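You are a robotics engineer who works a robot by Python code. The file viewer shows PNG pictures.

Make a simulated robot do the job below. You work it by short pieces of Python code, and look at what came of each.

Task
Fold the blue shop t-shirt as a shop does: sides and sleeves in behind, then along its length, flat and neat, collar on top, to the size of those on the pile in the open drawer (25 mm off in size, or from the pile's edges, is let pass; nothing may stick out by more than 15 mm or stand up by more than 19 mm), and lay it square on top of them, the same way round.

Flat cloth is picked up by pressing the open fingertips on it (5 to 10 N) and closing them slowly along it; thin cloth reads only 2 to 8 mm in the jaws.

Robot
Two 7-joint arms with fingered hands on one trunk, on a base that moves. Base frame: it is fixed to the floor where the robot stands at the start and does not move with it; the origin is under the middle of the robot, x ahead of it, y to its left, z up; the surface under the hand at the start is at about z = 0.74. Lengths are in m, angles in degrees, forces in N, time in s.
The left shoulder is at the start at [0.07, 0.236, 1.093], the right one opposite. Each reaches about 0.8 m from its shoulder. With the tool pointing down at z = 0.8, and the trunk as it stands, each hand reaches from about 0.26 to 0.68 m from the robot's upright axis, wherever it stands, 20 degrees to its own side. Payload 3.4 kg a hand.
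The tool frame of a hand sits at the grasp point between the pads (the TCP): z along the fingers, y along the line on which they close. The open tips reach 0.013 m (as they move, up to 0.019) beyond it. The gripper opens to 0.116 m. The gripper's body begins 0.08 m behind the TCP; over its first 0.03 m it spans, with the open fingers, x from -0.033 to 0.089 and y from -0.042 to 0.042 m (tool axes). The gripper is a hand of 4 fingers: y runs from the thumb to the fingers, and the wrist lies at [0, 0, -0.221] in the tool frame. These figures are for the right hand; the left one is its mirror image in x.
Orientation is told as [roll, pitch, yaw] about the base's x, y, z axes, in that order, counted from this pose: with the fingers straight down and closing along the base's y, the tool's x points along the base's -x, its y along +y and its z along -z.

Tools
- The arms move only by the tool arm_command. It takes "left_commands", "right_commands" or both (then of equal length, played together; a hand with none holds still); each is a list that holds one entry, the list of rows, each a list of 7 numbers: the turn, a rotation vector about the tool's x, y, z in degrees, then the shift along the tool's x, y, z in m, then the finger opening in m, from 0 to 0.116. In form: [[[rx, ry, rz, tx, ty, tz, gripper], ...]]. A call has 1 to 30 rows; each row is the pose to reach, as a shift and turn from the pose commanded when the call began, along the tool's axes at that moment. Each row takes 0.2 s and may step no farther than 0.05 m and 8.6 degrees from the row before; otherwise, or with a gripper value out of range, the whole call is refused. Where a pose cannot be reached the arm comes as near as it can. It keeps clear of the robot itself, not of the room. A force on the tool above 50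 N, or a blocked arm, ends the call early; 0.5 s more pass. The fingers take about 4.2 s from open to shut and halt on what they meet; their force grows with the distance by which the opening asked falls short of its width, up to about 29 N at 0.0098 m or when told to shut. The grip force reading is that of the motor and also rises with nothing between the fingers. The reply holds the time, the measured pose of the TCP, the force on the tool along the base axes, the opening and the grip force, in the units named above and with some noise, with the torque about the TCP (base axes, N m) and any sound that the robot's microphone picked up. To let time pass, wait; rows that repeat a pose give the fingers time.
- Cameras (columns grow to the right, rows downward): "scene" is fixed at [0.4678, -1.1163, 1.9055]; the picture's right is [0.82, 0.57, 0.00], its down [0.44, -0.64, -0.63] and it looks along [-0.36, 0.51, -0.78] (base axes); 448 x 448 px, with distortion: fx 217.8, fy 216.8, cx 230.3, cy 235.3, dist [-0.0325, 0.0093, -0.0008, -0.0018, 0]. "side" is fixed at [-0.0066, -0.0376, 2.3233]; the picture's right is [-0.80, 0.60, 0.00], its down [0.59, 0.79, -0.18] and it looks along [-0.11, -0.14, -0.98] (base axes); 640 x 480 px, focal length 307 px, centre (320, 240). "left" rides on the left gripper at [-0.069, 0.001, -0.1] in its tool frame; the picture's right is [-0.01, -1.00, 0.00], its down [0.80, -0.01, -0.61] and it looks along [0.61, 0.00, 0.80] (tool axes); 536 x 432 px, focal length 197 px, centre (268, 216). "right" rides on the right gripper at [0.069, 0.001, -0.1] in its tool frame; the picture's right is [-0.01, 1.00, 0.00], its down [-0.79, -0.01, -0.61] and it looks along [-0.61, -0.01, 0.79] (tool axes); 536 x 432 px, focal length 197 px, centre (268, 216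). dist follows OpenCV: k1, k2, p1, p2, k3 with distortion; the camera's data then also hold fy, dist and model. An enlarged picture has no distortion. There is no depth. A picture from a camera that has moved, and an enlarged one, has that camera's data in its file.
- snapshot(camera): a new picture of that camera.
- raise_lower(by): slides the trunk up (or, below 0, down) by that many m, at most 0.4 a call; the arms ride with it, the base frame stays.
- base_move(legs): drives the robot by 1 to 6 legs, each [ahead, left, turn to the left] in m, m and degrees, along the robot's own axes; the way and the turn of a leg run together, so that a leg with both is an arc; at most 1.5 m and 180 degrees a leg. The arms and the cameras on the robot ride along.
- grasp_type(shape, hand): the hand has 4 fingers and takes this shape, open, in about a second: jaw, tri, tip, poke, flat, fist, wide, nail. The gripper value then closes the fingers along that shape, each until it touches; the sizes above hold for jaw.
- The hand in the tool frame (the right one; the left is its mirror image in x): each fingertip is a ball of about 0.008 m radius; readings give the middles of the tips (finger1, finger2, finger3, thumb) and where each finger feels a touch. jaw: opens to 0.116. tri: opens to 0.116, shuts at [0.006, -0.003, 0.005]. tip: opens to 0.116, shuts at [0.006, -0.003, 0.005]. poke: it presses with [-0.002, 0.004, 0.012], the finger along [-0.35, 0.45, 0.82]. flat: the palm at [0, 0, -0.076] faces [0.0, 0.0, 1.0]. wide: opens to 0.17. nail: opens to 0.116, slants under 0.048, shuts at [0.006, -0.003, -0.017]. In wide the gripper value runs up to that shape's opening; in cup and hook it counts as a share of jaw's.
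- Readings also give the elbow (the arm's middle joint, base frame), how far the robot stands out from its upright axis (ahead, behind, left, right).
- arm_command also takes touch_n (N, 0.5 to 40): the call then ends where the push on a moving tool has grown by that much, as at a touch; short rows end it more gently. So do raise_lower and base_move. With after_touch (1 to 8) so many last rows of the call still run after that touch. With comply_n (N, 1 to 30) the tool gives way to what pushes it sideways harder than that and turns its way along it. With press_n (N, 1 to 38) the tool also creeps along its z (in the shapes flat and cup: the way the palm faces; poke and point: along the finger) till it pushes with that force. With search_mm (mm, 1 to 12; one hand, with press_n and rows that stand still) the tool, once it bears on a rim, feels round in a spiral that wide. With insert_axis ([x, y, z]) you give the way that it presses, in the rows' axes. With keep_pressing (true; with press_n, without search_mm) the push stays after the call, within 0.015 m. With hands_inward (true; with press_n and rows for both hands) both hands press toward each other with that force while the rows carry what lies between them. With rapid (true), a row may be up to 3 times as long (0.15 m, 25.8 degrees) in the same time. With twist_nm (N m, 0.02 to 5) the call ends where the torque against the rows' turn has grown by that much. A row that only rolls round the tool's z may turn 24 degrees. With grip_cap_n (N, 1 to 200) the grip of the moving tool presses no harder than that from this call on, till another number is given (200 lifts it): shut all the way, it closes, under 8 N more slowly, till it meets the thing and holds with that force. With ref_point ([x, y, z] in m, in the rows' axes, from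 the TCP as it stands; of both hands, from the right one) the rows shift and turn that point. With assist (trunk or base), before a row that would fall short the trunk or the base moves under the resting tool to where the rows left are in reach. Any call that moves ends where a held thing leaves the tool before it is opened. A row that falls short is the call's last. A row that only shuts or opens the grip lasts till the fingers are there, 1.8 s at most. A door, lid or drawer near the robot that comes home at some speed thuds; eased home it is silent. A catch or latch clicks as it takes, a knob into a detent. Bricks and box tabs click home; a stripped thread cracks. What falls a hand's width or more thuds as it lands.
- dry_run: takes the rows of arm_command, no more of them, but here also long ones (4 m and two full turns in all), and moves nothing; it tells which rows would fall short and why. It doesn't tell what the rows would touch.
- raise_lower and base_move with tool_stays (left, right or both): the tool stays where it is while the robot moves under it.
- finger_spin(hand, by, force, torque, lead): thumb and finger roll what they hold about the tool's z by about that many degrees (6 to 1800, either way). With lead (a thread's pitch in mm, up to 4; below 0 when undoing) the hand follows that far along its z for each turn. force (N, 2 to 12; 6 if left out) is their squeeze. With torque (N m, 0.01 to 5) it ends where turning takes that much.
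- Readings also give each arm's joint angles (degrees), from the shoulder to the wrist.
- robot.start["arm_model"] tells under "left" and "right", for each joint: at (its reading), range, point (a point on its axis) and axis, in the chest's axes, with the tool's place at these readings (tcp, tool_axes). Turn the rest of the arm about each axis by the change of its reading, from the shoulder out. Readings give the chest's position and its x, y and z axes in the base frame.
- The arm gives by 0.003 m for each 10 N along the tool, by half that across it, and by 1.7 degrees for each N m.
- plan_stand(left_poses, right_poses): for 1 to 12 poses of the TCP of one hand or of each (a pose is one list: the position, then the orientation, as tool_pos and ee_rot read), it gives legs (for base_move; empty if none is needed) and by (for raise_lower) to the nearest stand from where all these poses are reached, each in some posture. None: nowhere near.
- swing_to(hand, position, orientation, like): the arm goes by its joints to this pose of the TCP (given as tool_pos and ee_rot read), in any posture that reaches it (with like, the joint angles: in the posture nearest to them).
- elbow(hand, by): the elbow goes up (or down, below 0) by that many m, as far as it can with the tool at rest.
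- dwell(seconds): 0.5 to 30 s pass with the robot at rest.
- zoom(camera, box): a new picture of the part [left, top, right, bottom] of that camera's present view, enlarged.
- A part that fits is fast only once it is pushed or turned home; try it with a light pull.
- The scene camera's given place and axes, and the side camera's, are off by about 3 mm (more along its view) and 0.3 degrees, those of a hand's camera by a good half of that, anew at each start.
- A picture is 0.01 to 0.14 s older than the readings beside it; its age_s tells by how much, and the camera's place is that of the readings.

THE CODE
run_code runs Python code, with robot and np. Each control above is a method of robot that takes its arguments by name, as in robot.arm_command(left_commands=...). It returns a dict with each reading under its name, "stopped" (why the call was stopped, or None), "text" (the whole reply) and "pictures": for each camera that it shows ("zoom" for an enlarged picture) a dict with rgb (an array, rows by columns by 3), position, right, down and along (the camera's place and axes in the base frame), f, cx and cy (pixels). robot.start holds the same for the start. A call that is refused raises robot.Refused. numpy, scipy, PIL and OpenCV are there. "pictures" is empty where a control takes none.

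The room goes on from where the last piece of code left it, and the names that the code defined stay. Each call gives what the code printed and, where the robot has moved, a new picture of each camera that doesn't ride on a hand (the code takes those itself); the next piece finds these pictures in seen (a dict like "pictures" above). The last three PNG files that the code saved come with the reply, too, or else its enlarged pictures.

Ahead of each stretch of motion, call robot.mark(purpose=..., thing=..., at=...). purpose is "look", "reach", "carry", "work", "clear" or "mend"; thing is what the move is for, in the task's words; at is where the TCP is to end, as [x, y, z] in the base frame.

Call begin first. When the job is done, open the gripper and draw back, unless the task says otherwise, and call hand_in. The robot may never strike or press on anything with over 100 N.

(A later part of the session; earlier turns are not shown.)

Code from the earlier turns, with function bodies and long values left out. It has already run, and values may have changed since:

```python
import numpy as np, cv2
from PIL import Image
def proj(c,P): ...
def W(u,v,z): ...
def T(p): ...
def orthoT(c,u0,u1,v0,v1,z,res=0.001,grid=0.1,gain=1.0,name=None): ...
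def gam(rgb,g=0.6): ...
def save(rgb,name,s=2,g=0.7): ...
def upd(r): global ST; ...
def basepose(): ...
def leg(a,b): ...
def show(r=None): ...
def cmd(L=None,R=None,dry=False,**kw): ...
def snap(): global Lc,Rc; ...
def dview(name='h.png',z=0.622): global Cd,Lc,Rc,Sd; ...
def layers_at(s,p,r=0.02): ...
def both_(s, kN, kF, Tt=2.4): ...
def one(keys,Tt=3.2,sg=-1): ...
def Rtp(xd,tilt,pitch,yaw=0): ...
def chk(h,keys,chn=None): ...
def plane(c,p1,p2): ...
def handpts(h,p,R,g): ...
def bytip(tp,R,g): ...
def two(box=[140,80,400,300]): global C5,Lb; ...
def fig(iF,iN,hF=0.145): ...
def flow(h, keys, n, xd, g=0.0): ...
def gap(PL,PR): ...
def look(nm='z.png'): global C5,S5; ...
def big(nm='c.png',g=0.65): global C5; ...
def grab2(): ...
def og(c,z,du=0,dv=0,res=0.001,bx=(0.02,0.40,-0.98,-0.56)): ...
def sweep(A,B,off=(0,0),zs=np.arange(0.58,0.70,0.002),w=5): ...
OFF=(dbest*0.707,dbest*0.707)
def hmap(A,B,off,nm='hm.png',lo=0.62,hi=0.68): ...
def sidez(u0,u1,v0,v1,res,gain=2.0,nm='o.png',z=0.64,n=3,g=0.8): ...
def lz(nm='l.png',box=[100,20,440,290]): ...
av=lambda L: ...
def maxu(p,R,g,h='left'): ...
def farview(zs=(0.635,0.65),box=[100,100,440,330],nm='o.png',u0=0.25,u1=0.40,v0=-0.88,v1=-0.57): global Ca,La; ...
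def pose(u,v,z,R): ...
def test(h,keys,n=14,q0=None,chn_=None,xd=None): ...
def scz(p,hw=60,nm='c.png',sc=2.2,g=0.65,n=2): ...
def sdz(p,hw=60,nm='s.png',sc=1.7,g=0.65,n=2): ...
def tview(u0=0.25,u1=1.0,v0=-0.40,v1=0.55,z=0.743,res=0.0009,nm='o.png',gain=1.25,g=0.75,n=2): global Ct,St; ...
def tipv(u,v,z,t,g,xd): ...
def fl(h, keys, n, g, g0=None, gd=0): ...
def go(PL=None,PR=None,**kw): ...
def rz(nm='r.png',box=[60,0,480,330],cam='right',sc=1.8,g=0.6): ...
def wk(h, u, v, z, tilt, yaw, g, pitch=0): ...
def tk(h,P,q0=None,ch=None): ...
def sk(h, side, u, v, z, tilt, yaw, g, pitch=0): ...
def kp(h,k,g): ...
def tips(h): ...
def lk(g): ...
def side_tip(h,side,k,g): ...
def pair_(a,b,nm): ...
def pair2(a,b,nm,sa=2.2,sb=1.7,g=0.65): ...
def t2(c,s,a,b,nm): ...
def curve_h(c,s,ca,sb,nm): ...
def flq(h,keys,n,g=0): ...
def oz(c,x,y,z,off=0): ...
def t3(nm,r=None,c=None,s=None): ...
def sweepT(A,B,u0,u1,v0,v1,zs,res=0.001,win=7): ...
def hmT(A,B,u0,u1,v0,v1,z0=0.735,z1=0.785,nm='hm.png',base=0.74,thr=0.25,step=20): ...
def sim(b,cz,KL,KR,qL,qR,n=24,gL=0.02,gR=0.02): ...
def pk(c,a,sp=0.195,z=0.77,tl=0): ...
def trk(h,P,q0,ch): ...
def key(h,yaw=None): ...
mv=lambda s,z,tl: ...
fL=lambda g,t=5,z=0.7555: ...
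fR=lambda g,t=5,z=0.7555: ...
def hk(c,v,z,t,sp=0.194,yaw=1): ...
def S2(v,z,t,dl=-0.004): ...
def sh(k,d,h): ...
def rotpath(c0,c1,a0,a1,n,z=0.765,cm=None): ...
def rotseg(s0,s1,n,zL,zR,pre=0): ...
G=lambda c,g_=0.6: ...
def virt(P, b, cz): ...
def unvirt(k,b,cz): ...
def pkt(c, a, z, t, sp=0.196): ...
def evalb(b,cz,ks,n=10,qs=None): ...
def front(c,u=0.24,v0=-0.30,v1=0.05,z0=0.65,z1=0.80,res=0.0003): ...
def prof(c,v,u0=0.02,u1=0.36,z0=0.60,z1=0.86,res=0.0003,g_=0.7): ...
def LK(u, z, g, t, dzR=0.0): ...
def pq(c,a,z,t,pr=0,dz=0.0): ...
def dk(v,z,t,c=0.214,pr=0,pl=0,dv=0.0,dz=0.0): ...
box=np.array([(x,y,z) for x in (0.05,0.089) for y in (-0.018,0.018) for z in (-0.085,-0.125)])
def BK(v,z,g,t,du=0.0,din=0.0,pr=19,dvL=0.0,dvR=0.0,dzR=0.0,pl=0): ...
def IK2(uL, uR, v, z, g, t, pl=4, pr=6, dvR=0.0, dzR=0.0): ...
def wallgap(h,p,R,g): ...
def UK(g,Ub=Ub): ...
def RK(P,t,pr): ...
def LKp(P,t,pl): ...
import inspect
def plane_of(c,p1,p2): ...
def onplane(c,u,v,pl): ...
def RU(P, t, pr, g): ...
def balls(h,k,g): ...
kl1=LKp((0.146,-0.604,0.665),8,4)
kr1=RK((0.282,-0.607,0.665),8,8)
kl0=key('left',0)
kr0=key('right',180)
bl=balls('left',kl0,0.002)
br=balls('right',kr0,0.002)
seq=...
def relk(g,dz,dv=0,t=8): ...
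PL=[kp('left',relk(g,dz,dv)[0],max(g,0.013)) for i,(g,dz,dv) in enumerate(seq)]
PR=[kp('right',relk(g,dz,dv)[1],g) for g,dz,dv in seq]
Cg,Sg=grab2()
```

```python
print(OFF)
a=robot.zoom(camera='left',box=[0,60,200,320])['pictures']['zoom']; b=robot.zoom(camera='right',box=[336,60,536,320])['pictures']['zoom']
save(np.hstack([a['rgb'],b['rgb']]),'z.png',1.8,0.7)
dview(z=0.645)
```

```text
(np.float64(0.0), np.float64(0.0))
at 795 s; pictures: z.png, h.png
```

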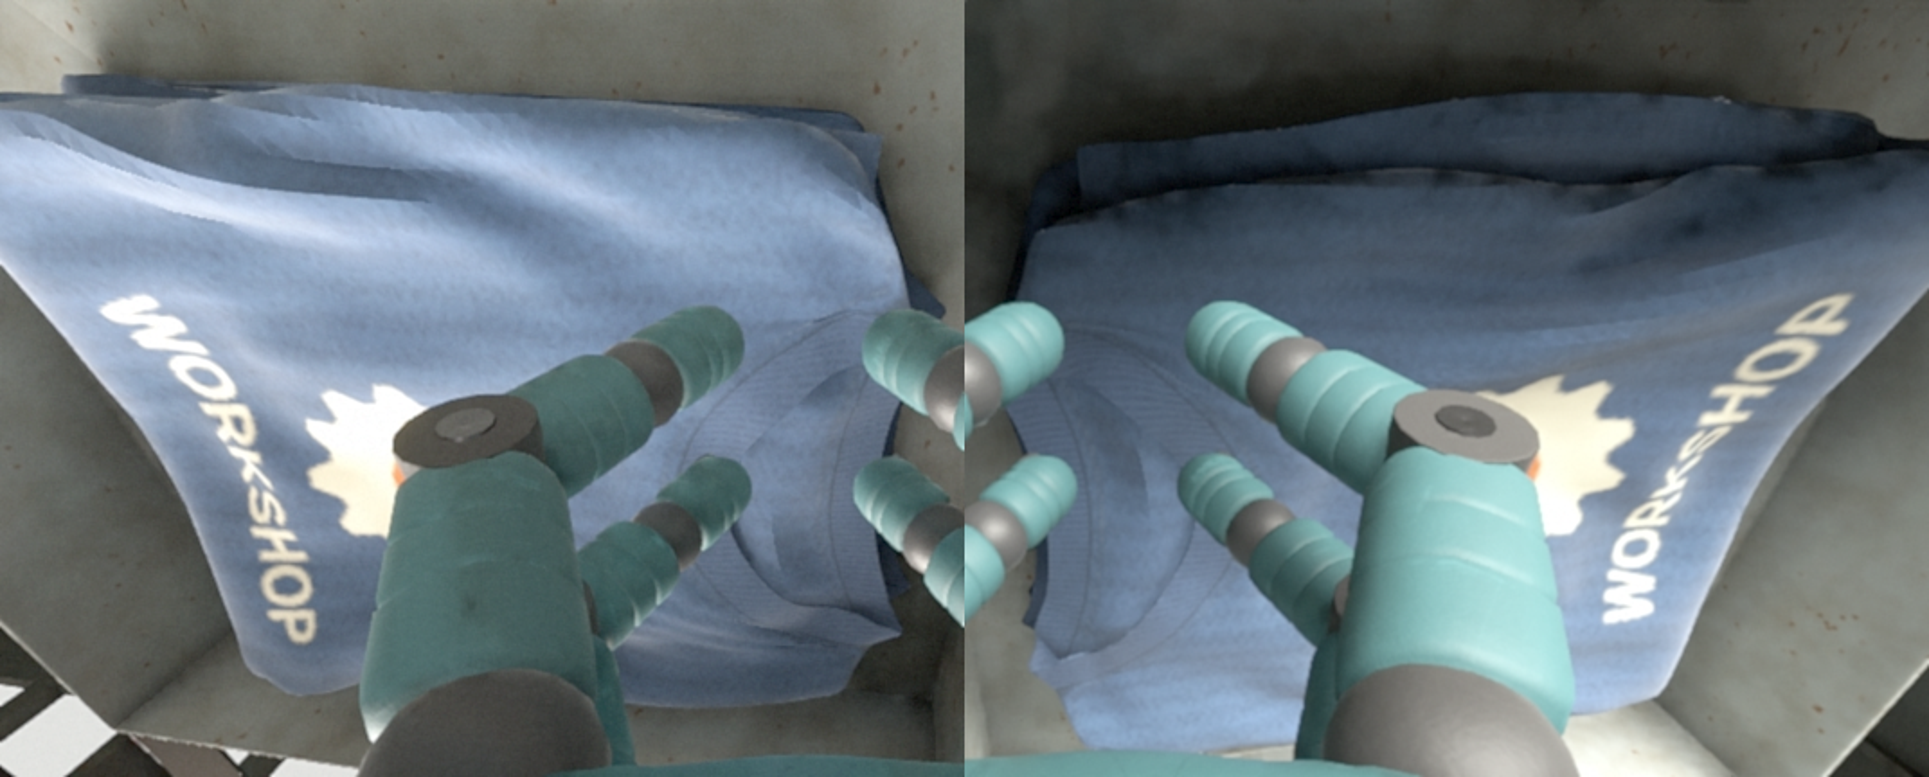

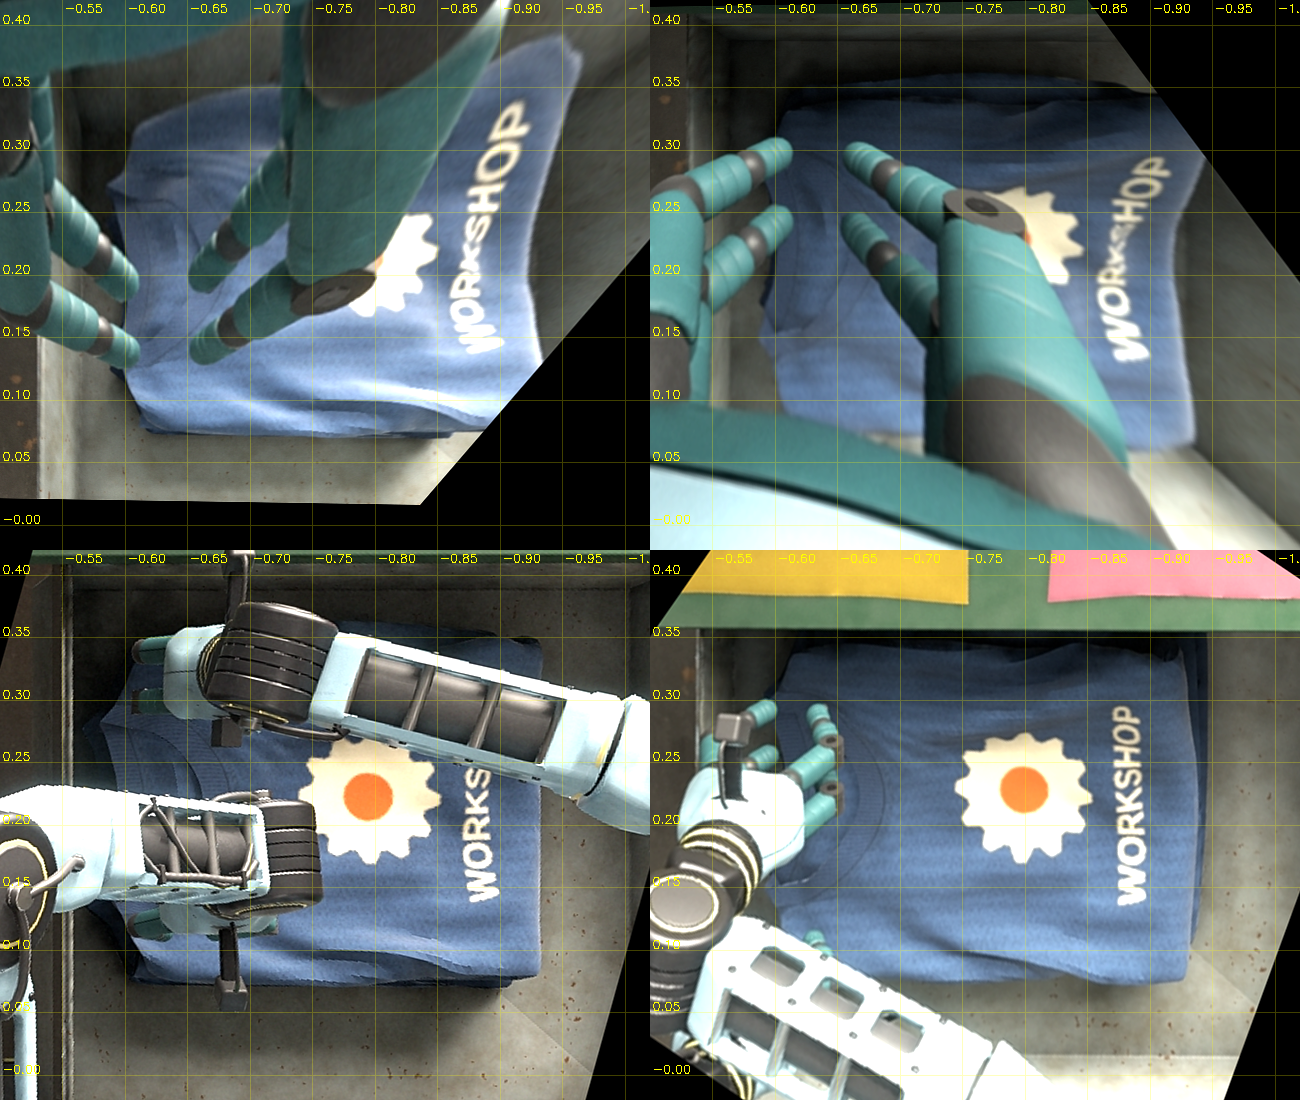

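```python
print(np.round(T(seen['scene']['position']),3),np.round(T(seen['side']['position']),3))
def zavg(cam,P,hw,n=4):
    pc=proj(seen[cam],W(*P)); x,y=int(pc[0]),int(pc[1]); hh=hw if cam=='scene' else int(hw*0.75)
    L=[robot.zoom(camera=cam,box=[x-hw,y-hh,x+hw,y+hh])['pictures']['zoom'] for _ in range(n)]
    return dict(L[0],rgb=np.mean([c['rgb'] for c in L],0).astype(np.float32))
Cz=zavg('scene',(0.32,-0.86,0.645),24,6)
im=np.clip(Cz['rgb']/110,0,1)**0.7*255
Image.fromarray(im.astype(np.uint8)).resize((1100,1100),Image.BICUBIC).save('z.png')
Lz=robot.zoom(camera='left',box=[0,100,200,300])['pictures']['zoom']; Rz=robot.zoom(camera='right',box=[336,100,536,300])['pictures']['zoom']
H1,q1=hmap(Cg,dict(Lz,rgb=Lz['rgb'].astype(np.float32)),OFF,nm='hm1.png')
H2,q2=hmap(Cg,dict(Rz,rgb=Rz['rgb'].astype(np.float32)),OFF,nm='hm2.png')
```

```text
[ 0.841 -0.87   1.906] [ 0.008 -0.037  2.323]
at 795 s; pictures: z.png, hm1.png, hm2.png
```

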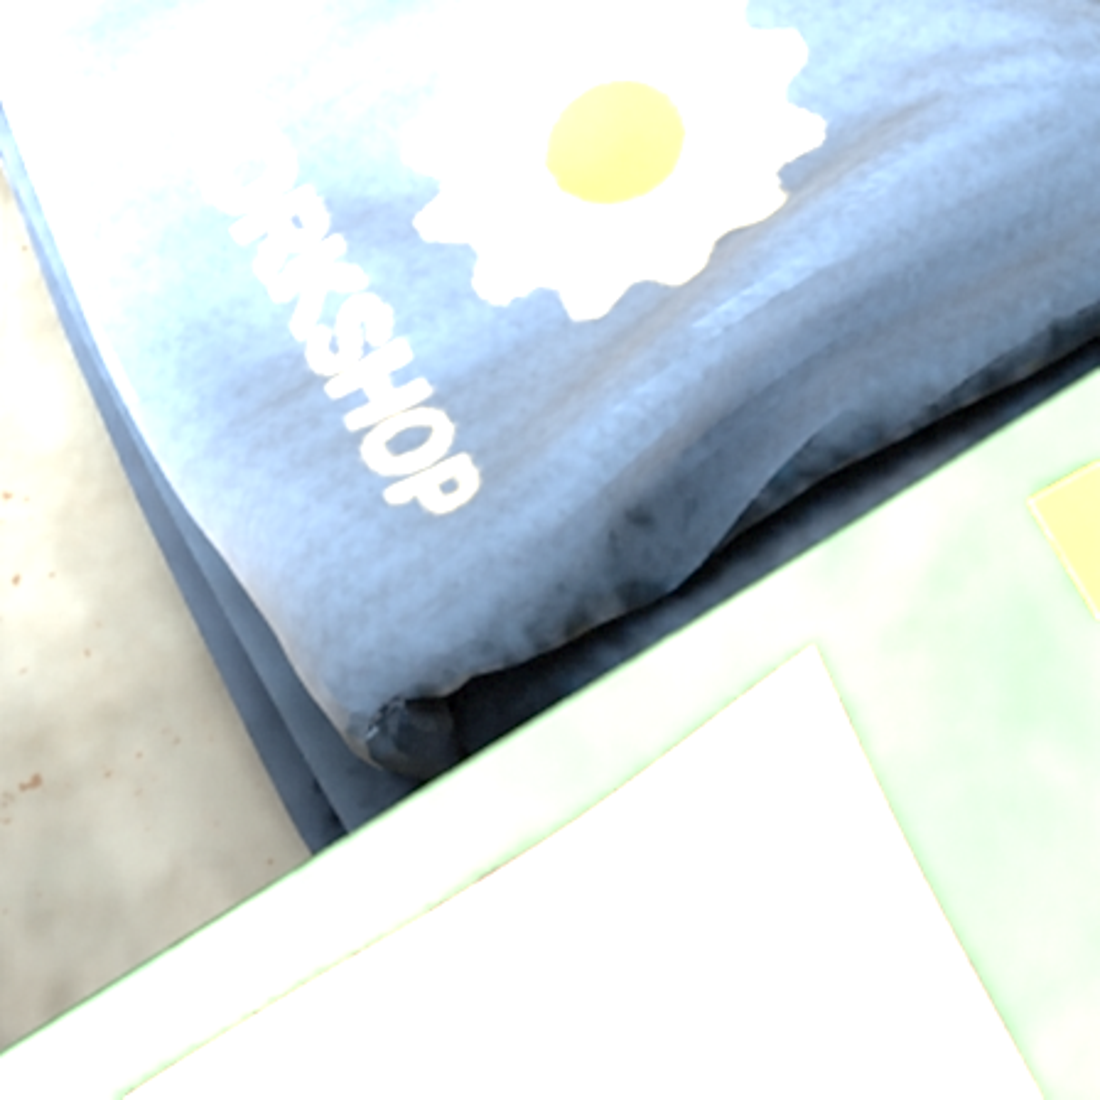

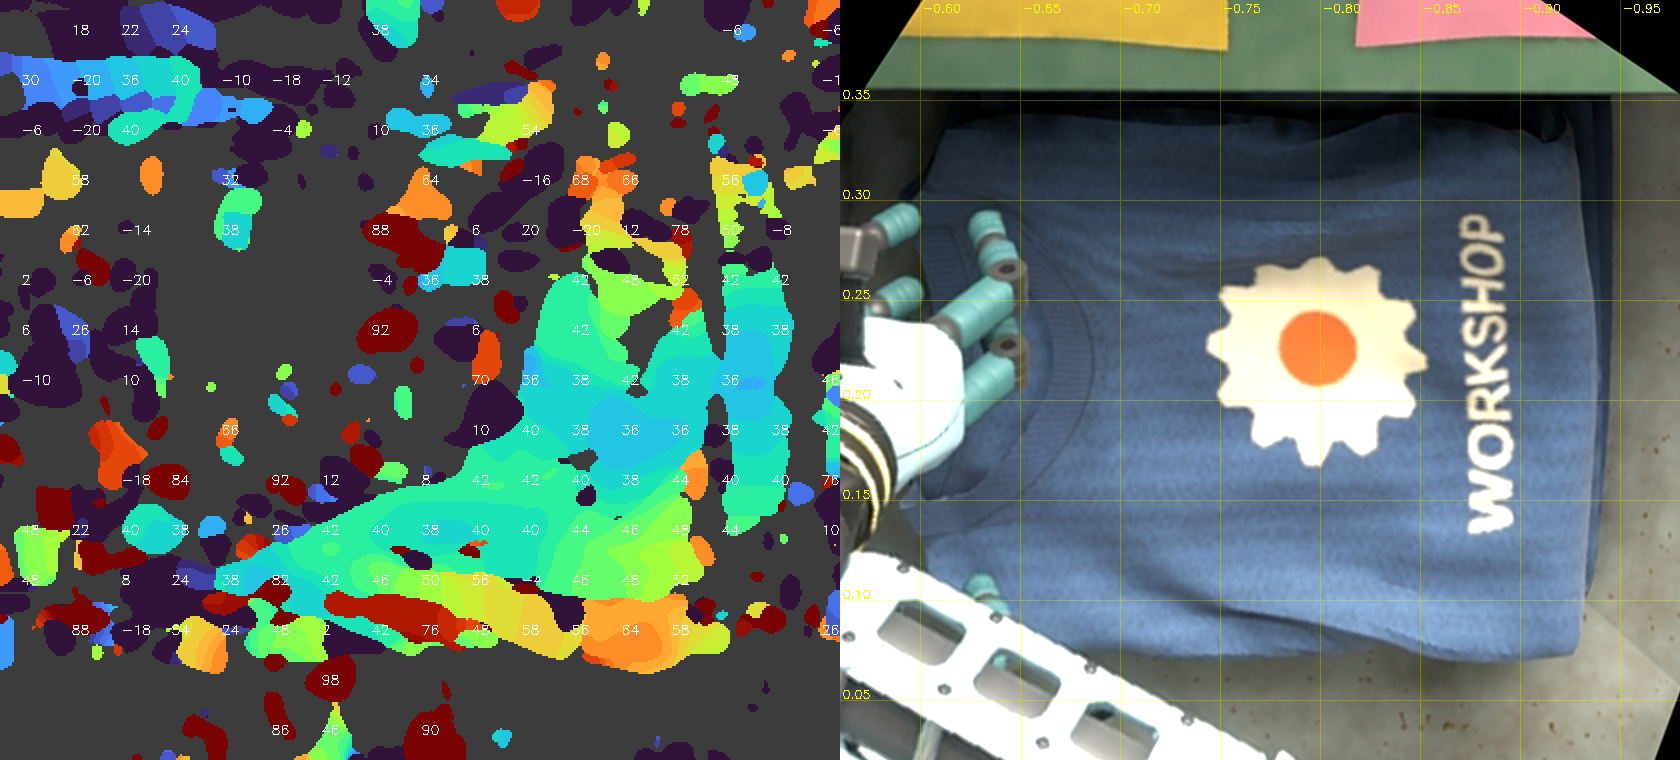

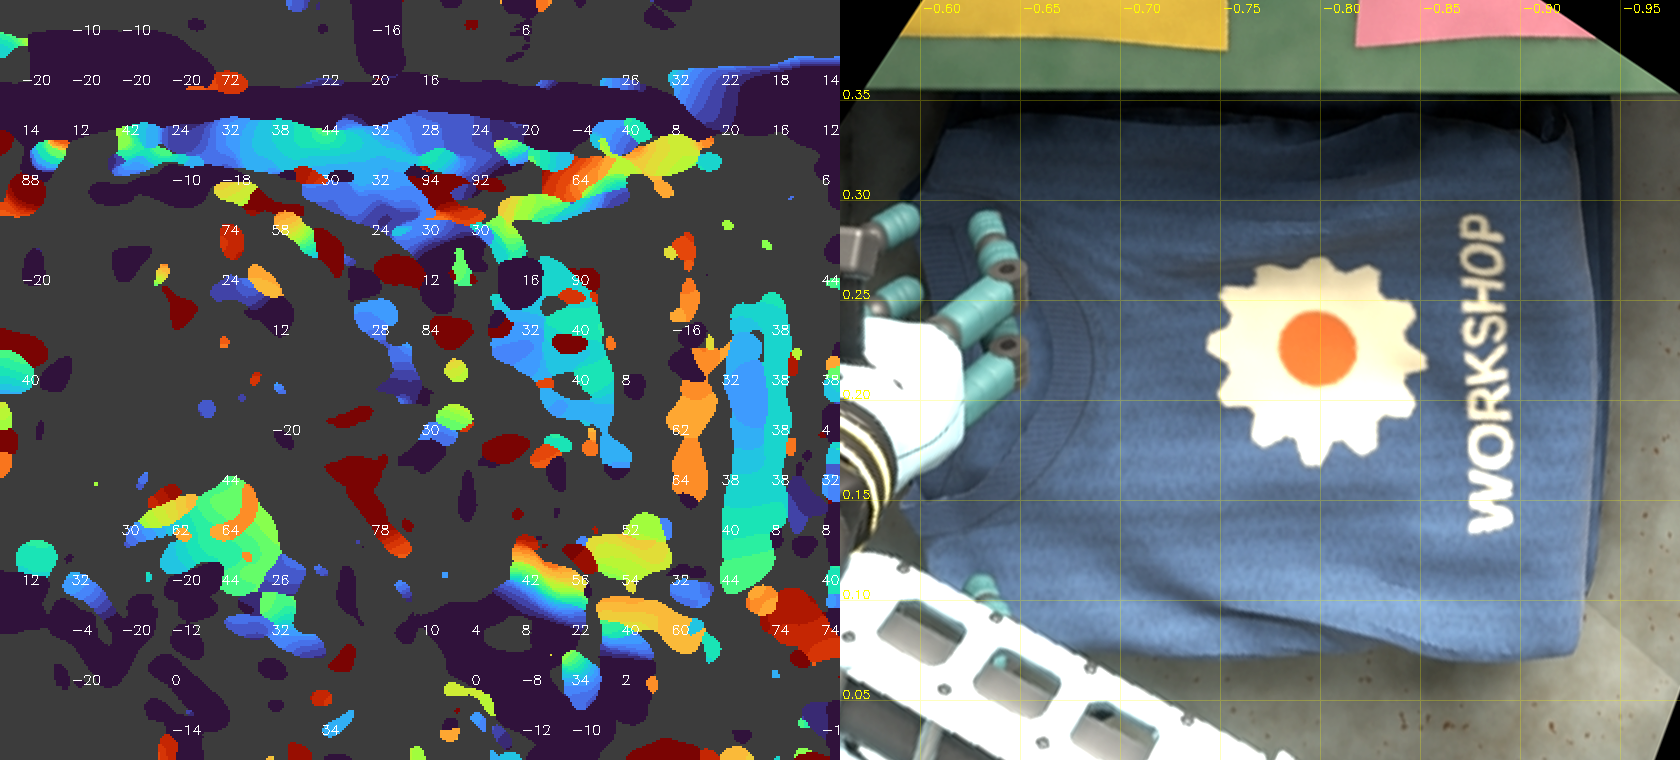

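```python
def camclear(p,R):
    q=np.array([T(p+R@b_) for b_ in box]); return round(float(min(np.hypot(max(0,0.388-x[0]),max(0,x[2]-0.742)) for x in q)),4)
kl0=key('left',0); kr0=key('right',180)
for pl,pr,t in ((0,15,0),(4,15,0),(0,15,-10),(0,15,10)):
    kl1=(0.10,-0.86,0.70,t,pl,0); kr1=(0.315,-0.86,0.70,-t,pr,180); kl2=(0.10,-0.86,0.645,t,pl,0); kr2=(0.315,-0.86,0.645,-t,pr,180)
    PL=fl('left',[kl0,kl1,kl2],14,0.04,g0=0.024); PR=fl('right',[kr0,kr1,kr2],14,0.04,g0=0.024)
    print(pl,pr,t,cmd(PL,PR,dry=True)['text'][:330].split('left fingertips')[0],np.round(min(gap(PL,PR)),3),camclear(*PR[-1][:2]))
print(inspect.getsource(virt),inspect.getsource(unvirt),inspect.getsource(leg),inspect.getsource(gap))
```

```text
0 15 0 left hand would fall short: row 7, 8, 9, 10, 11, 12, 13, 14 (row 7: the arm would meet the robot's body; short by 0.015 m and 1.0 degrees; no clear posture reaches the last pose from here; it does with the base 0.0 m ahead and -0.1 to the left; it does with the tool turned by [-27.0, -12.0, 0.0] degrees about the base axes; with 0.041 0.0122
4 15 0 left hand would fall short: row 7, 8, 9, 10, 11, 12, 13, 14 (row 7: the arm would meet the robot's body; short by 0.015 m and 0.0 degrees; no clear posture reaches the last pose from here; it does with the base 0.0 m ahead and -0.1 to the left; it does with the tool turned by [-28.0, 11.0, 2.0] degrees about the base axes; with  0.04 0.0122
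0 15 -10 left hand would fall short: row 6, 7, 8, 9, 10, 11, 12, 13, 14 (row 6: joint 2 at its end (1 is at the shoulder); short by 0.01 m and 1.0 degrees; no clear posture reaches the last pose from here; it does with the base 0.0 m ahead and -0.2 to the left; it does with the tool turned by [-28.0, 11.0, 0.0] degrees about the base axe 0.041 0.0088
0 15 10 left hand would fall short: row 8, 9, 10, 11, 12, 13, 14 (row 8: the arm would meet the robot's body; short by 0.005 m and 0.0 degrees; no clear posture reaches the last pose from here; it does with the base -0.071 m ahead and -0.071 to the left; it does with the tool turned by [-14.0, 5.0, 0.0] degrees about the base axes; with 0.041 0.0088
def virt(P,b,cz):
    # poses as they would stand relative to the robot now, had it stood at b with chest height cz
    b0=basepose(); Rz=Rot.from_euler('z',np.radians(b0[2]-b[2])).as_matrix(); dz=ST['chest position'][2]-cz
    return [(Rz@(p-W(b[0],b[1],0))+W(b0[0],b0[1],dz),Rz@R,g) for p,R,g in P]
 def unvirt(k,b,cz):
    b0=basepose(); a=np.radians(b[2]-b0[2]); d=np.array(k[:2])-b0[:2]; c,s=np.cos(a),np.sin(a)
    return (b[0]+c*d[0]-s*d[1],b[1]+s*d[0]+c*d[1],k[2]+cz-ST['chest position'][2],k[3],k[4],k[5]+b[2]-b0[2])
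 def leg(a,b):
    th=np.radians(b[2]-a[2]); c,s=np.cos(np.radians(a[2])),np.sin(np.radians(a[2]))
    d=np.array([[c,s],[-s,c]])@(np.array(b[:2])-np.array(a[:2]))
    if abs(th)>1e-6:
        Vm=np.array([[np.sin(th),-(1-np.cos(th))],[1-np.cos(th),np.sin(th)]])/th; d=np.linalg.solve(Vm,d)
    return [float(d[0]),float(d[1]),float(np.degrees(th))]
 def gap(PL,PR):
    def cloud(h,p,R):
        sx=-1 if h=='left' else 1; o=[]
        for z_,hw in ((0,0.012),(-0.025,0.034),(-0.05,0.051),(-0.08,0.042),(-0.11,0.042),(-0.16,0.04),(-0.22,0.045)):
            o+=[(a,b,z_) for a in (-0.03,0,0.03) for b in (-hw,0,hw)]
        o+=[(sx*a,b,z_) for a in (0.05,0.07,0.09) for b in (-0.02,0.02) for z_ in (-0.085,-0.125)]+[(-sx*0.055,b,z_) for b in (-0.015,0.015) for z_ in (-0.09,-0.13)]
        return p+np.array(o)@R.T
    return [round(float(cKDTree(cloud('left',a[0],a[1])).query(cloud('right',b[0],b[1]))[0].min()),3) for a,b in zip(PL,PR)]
at 795 s; pictures: scene, side
```

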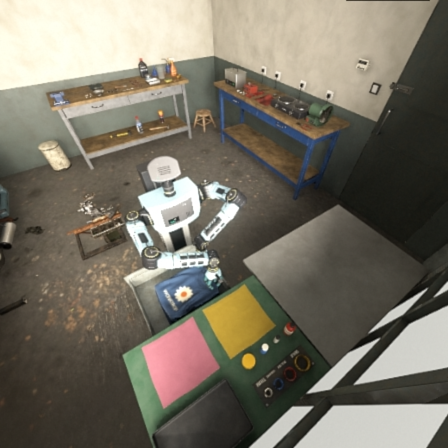

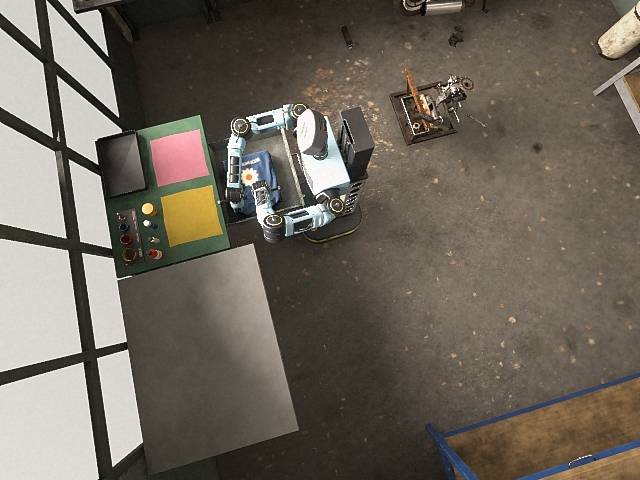

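```python
b0=basepose(); b1=(-0.207,-0.840,1.9)
kl0=key('left',0); kr0=key('right',180)
for kl2,kr2 in (((0.10,-0.865,0.640,0,2,0),(0.315,-0.865,0.640,0,15,180)),((0.09,-0.78,0.640,0,2,0),(0.325,-0.78,0.640,0,20,180)),((0.09,-0.90,0.640,0,2,0),(0.325,-0.90,0.640,0,20,180))):
    PL=virt(fl('left',[unvirt(kl0,b1,1.018),kl2],10,0.04),b1,1.018); PR=virt(fl('right',[unvirt(kr0,b1,1.018),kr2],10,0.04),b1,1.018)
    print(cmd(PL,PR,dry=True)['text'][:200].split('left fingertips')[0],min(gap(PL,PR)))
print(leg(b0,b1))
```

```text
every row is in reach
 0.039
every row is in reach
 0.04
every row is in reach
 0.04
[-0.007126625208369527, -0.22178730822144746, -2.220446049250313e-15]
at 795 s; pictures: scene, side
```

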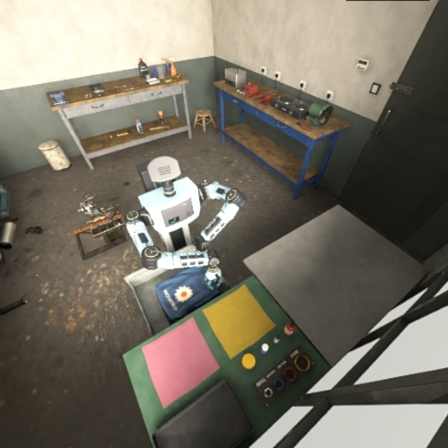

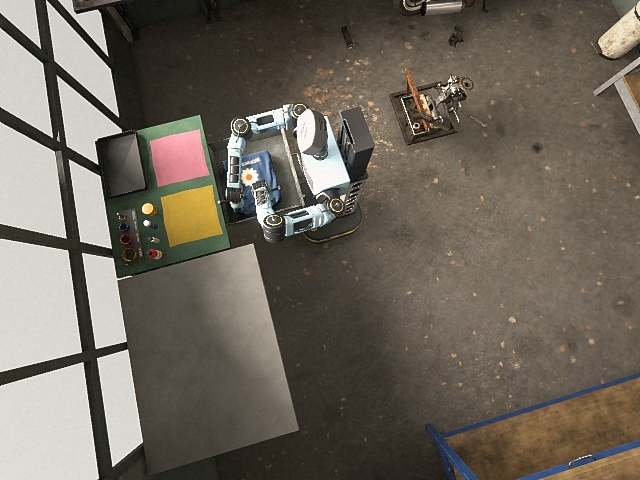

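```python
robot.mark(purpose='reach',thing='blue shop t-shirt',at=[float(x) for x in W(0.30,-0.846,0.723)])
r=upd(robot.base_move(legs=[leg(basepose(),b1)])); show()
snap(); Image.fromarray(np.hstack([gam(Lc['rgb'],0.7),gam(Rc['rgb'],0.6)])).resize((1900,766),Image.BICUBIC).save('h.png')
big()
```

```text
t 796.6 stopped None base [-0.208 -0.841  2.3  ] chest z 1.0184 out [0.59, 0.26, 0.33, 0.33]
left T [ 0.1282 -0.844   0.7228] rot [7.8, -3.9, 158.8] F [-0.   0.9 -0.4] w 0.0234 gf 0.0 elb [ 0.109 -0.562  1.112] q [ 114.   11. -125.  113.  108.  -47.   -4.]
right T [ 0.3013 -0.8464  0.7239] rot [7.7, 7.9, 158.6] F [0.6 0.7 0.1] w 0.0238 gf 0.0 elb [ 0.145 -1.085  1.015] q [  91.   11. -105.   80.  -97.   81.  -16.]
at 797 s; pictures: scene, side, h.png, c.png
```

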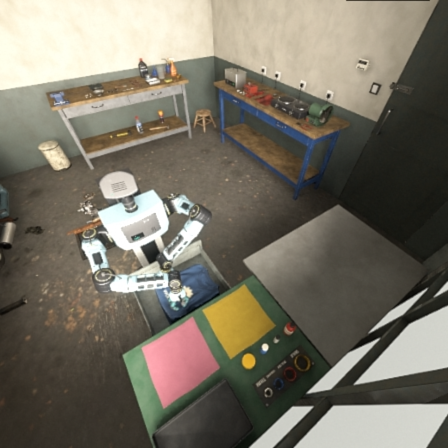

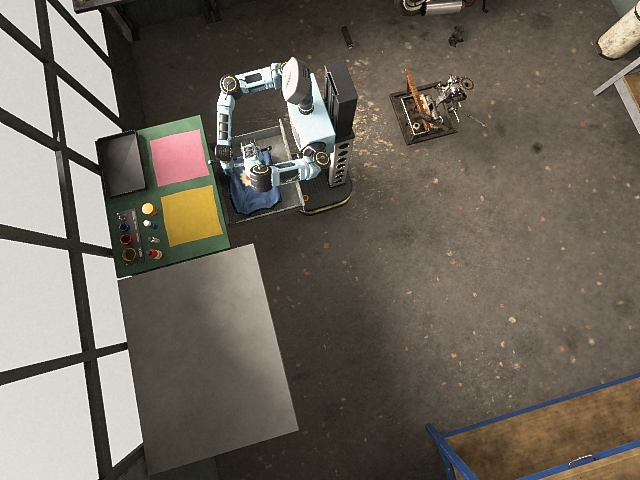

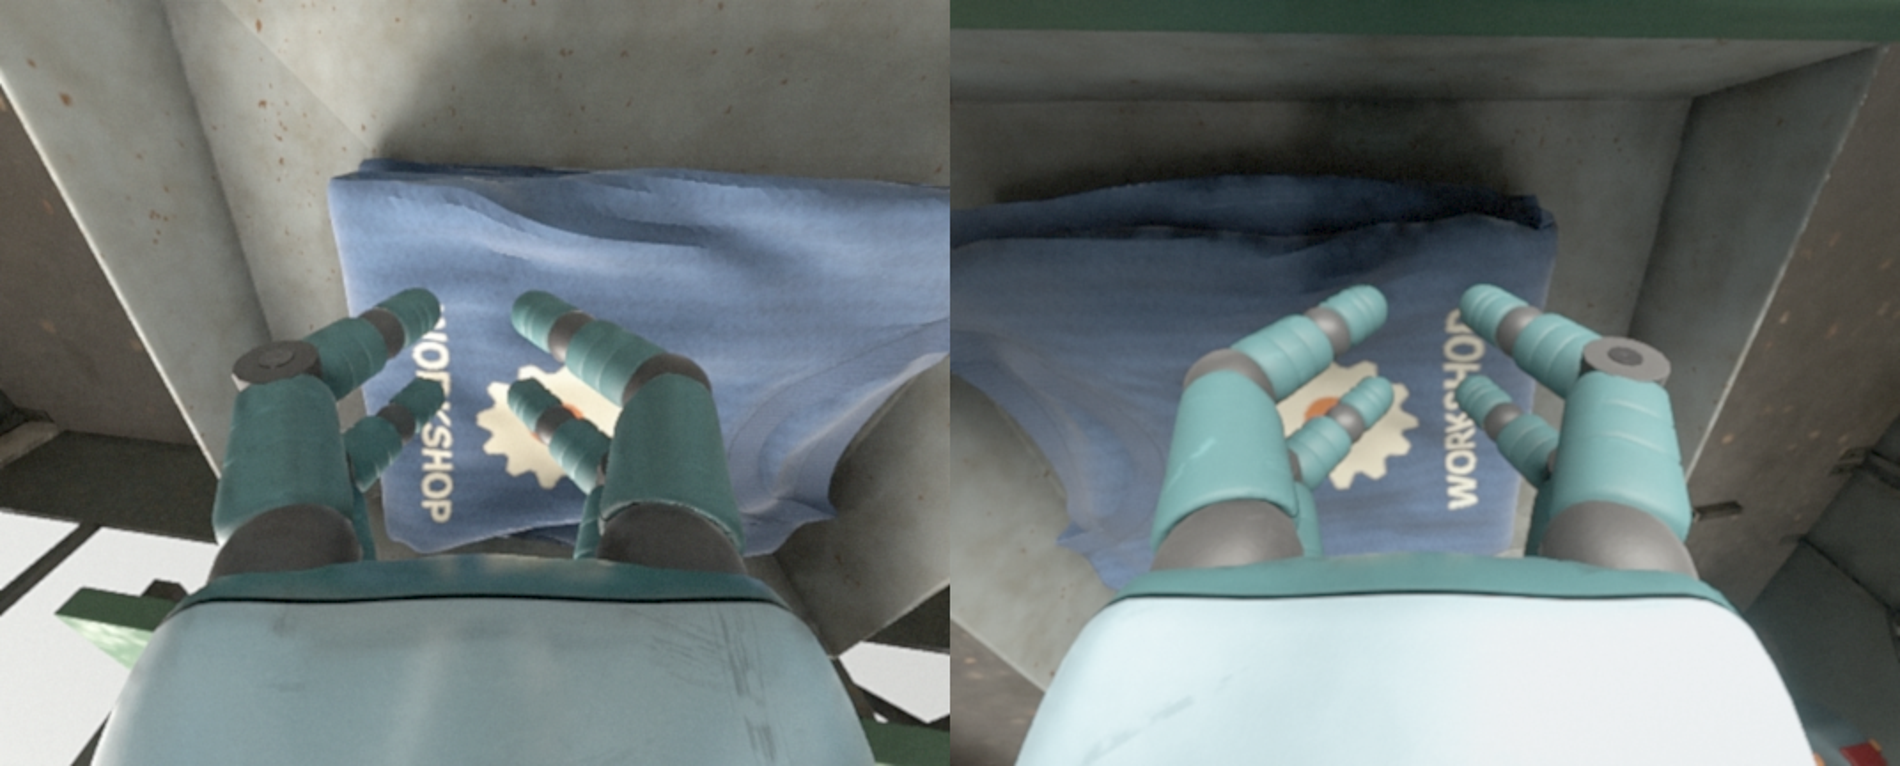

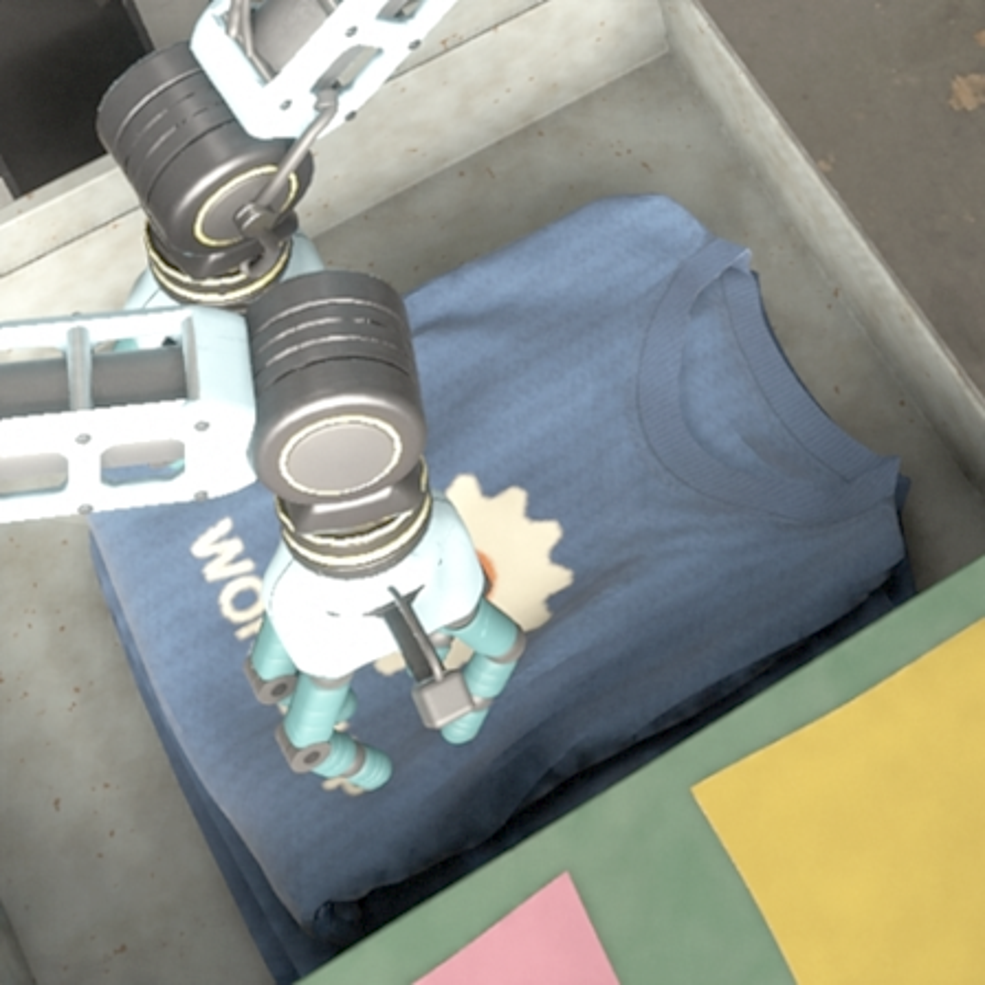

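```python
F32=lambda c:dict(c,rgb=np.asarray(c['rgb']).astype(np.float32))
def havg(cam,box_,n=4):
    L=[robot.zoom(camera=cam,box=box_)['pictures']['zoom'] for _ in range(n)]
    return dict(L[0],rgb=np.mean([c['rgb'] for c in L],0).astype(np.float32))
La=havg('left',[160,70,460,320]); Ra=havg('right',[76,70,376,320])
hmap(La,F32(a),OFF,nm='hm1.png'); hmap(Ra,F32(b),OFF,nm='hm2.png'); hmap(Ra,Cg,OFF,nm='hm3.png');
```

```text
at 797 s; pictures: hm1.png, hm2.png, hm3.png
```

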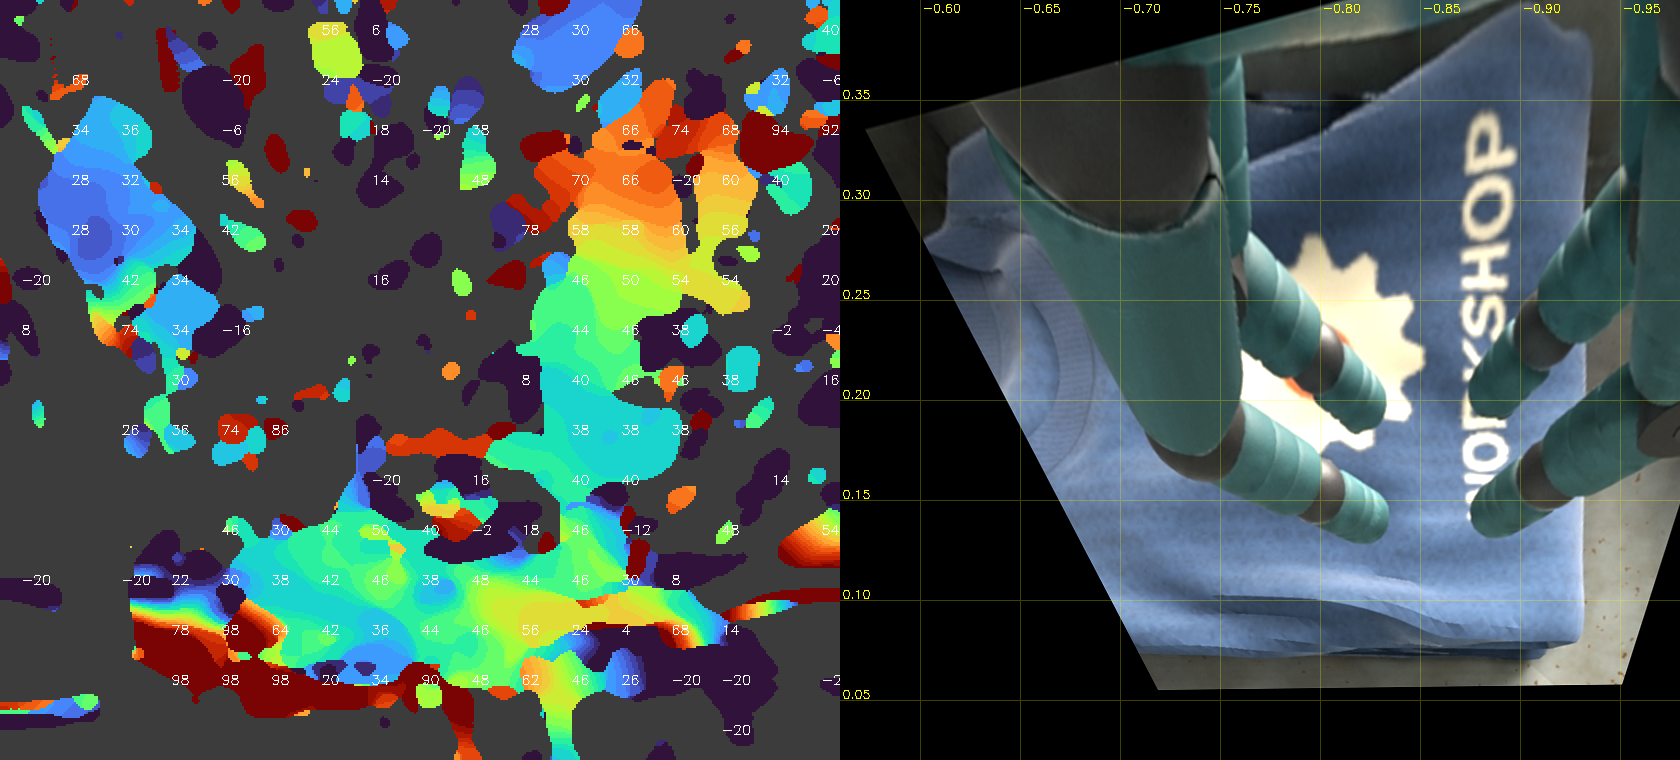

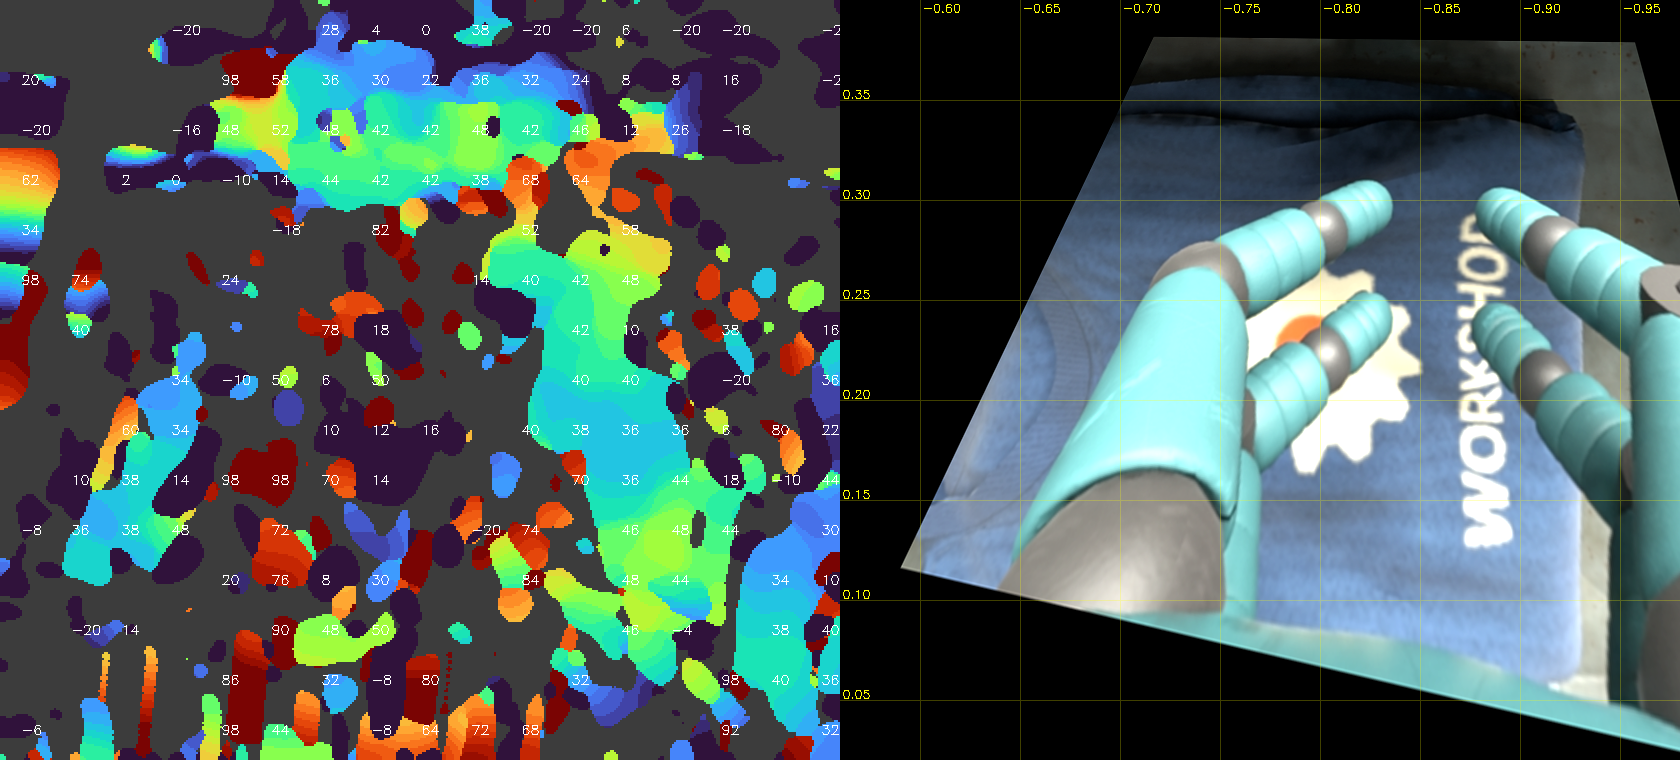

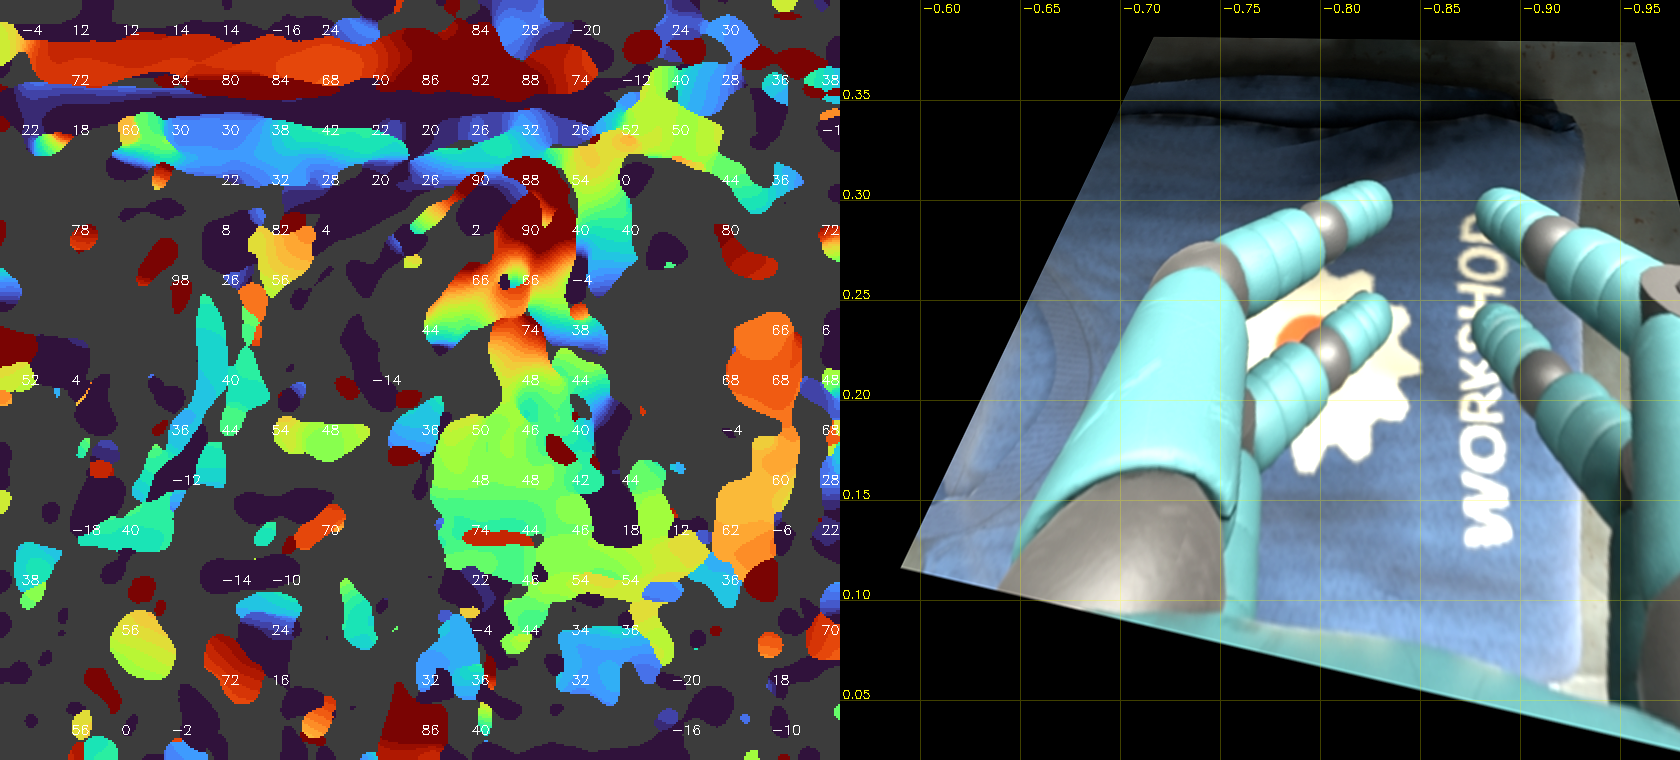

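```python
kl0=key('left',0); kr0=key('right',180)
for yw in (90,105):
    kl1=(0.109,-0.868,0.69,0,0,0); kl2=(0.104,-0.872,0.66,0,0,0)
    kr1=(0.307,-0.878,0.698,0,0,yw); kr2=(0.313,-0.884,0.662,0,0,yw)
    PL=fl('left',[kl0,kl1,kl2],20,0.04,g0=0.024); PR=fl('right',[kr0,kr1,kr2],20,0.02,g0=0.024)
    try: print(yw,cmd(PL,PR,dry=True)['text'][:300].split('left fingertips')[0],min(gap(PL,PR)),min(camclear(*p[:2]) for p in PR))
    except Exception as e: print(e)
    print(np.round([T(p[0])[2] for p in PR],3)); print(balls('right',kr2,0.02))
print(robot.start['arm_model']['right'] if False else [j['range'] for j in robot.start['arm_model']['right']['joints']] if 'joints' in robot.start['arm_model']['right'] else robot.start['arm_model']['right'].keys())
```

```text
90 every row is in reach
 0.041 0.0572
[0.724 0.724 0.724 0.723 0.722 0.722 0.72  0.719 0.717 0.714 0.712 0.709 0.706 0.702 0.699 0.695 0.686 0.677 0.669 0.662]
[[ 0.295 -0.903  0.657]
 [ 0.295 -0.865  0.657]
 [ 0.331 -0.903  0.657]
 [ 0.331 -0.865  0.657]]
105 every row is in reach
 0.04 0.0349
[0.724 0.724 0.723 0.723 0.722 0.721 0.72  0.718 0.716 0.714 0.711 0.708 0.705 0.701 0.698 0.692 0.684 0.676 0.668 0.662]
[[ 0.2907 -0.8703  0.657 ]
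 [ 0.3005 -0.907   0.657 ]
 [ 0.3255 -0.861   0.657 ]
 [ 0.3353 -0.8977  0.657 ]]
dict_keys(['at', 'range', 'point', 'axis', 'slides', 'tcp', 'tool_axes'])
at 797 s; pictures: scene, side
```

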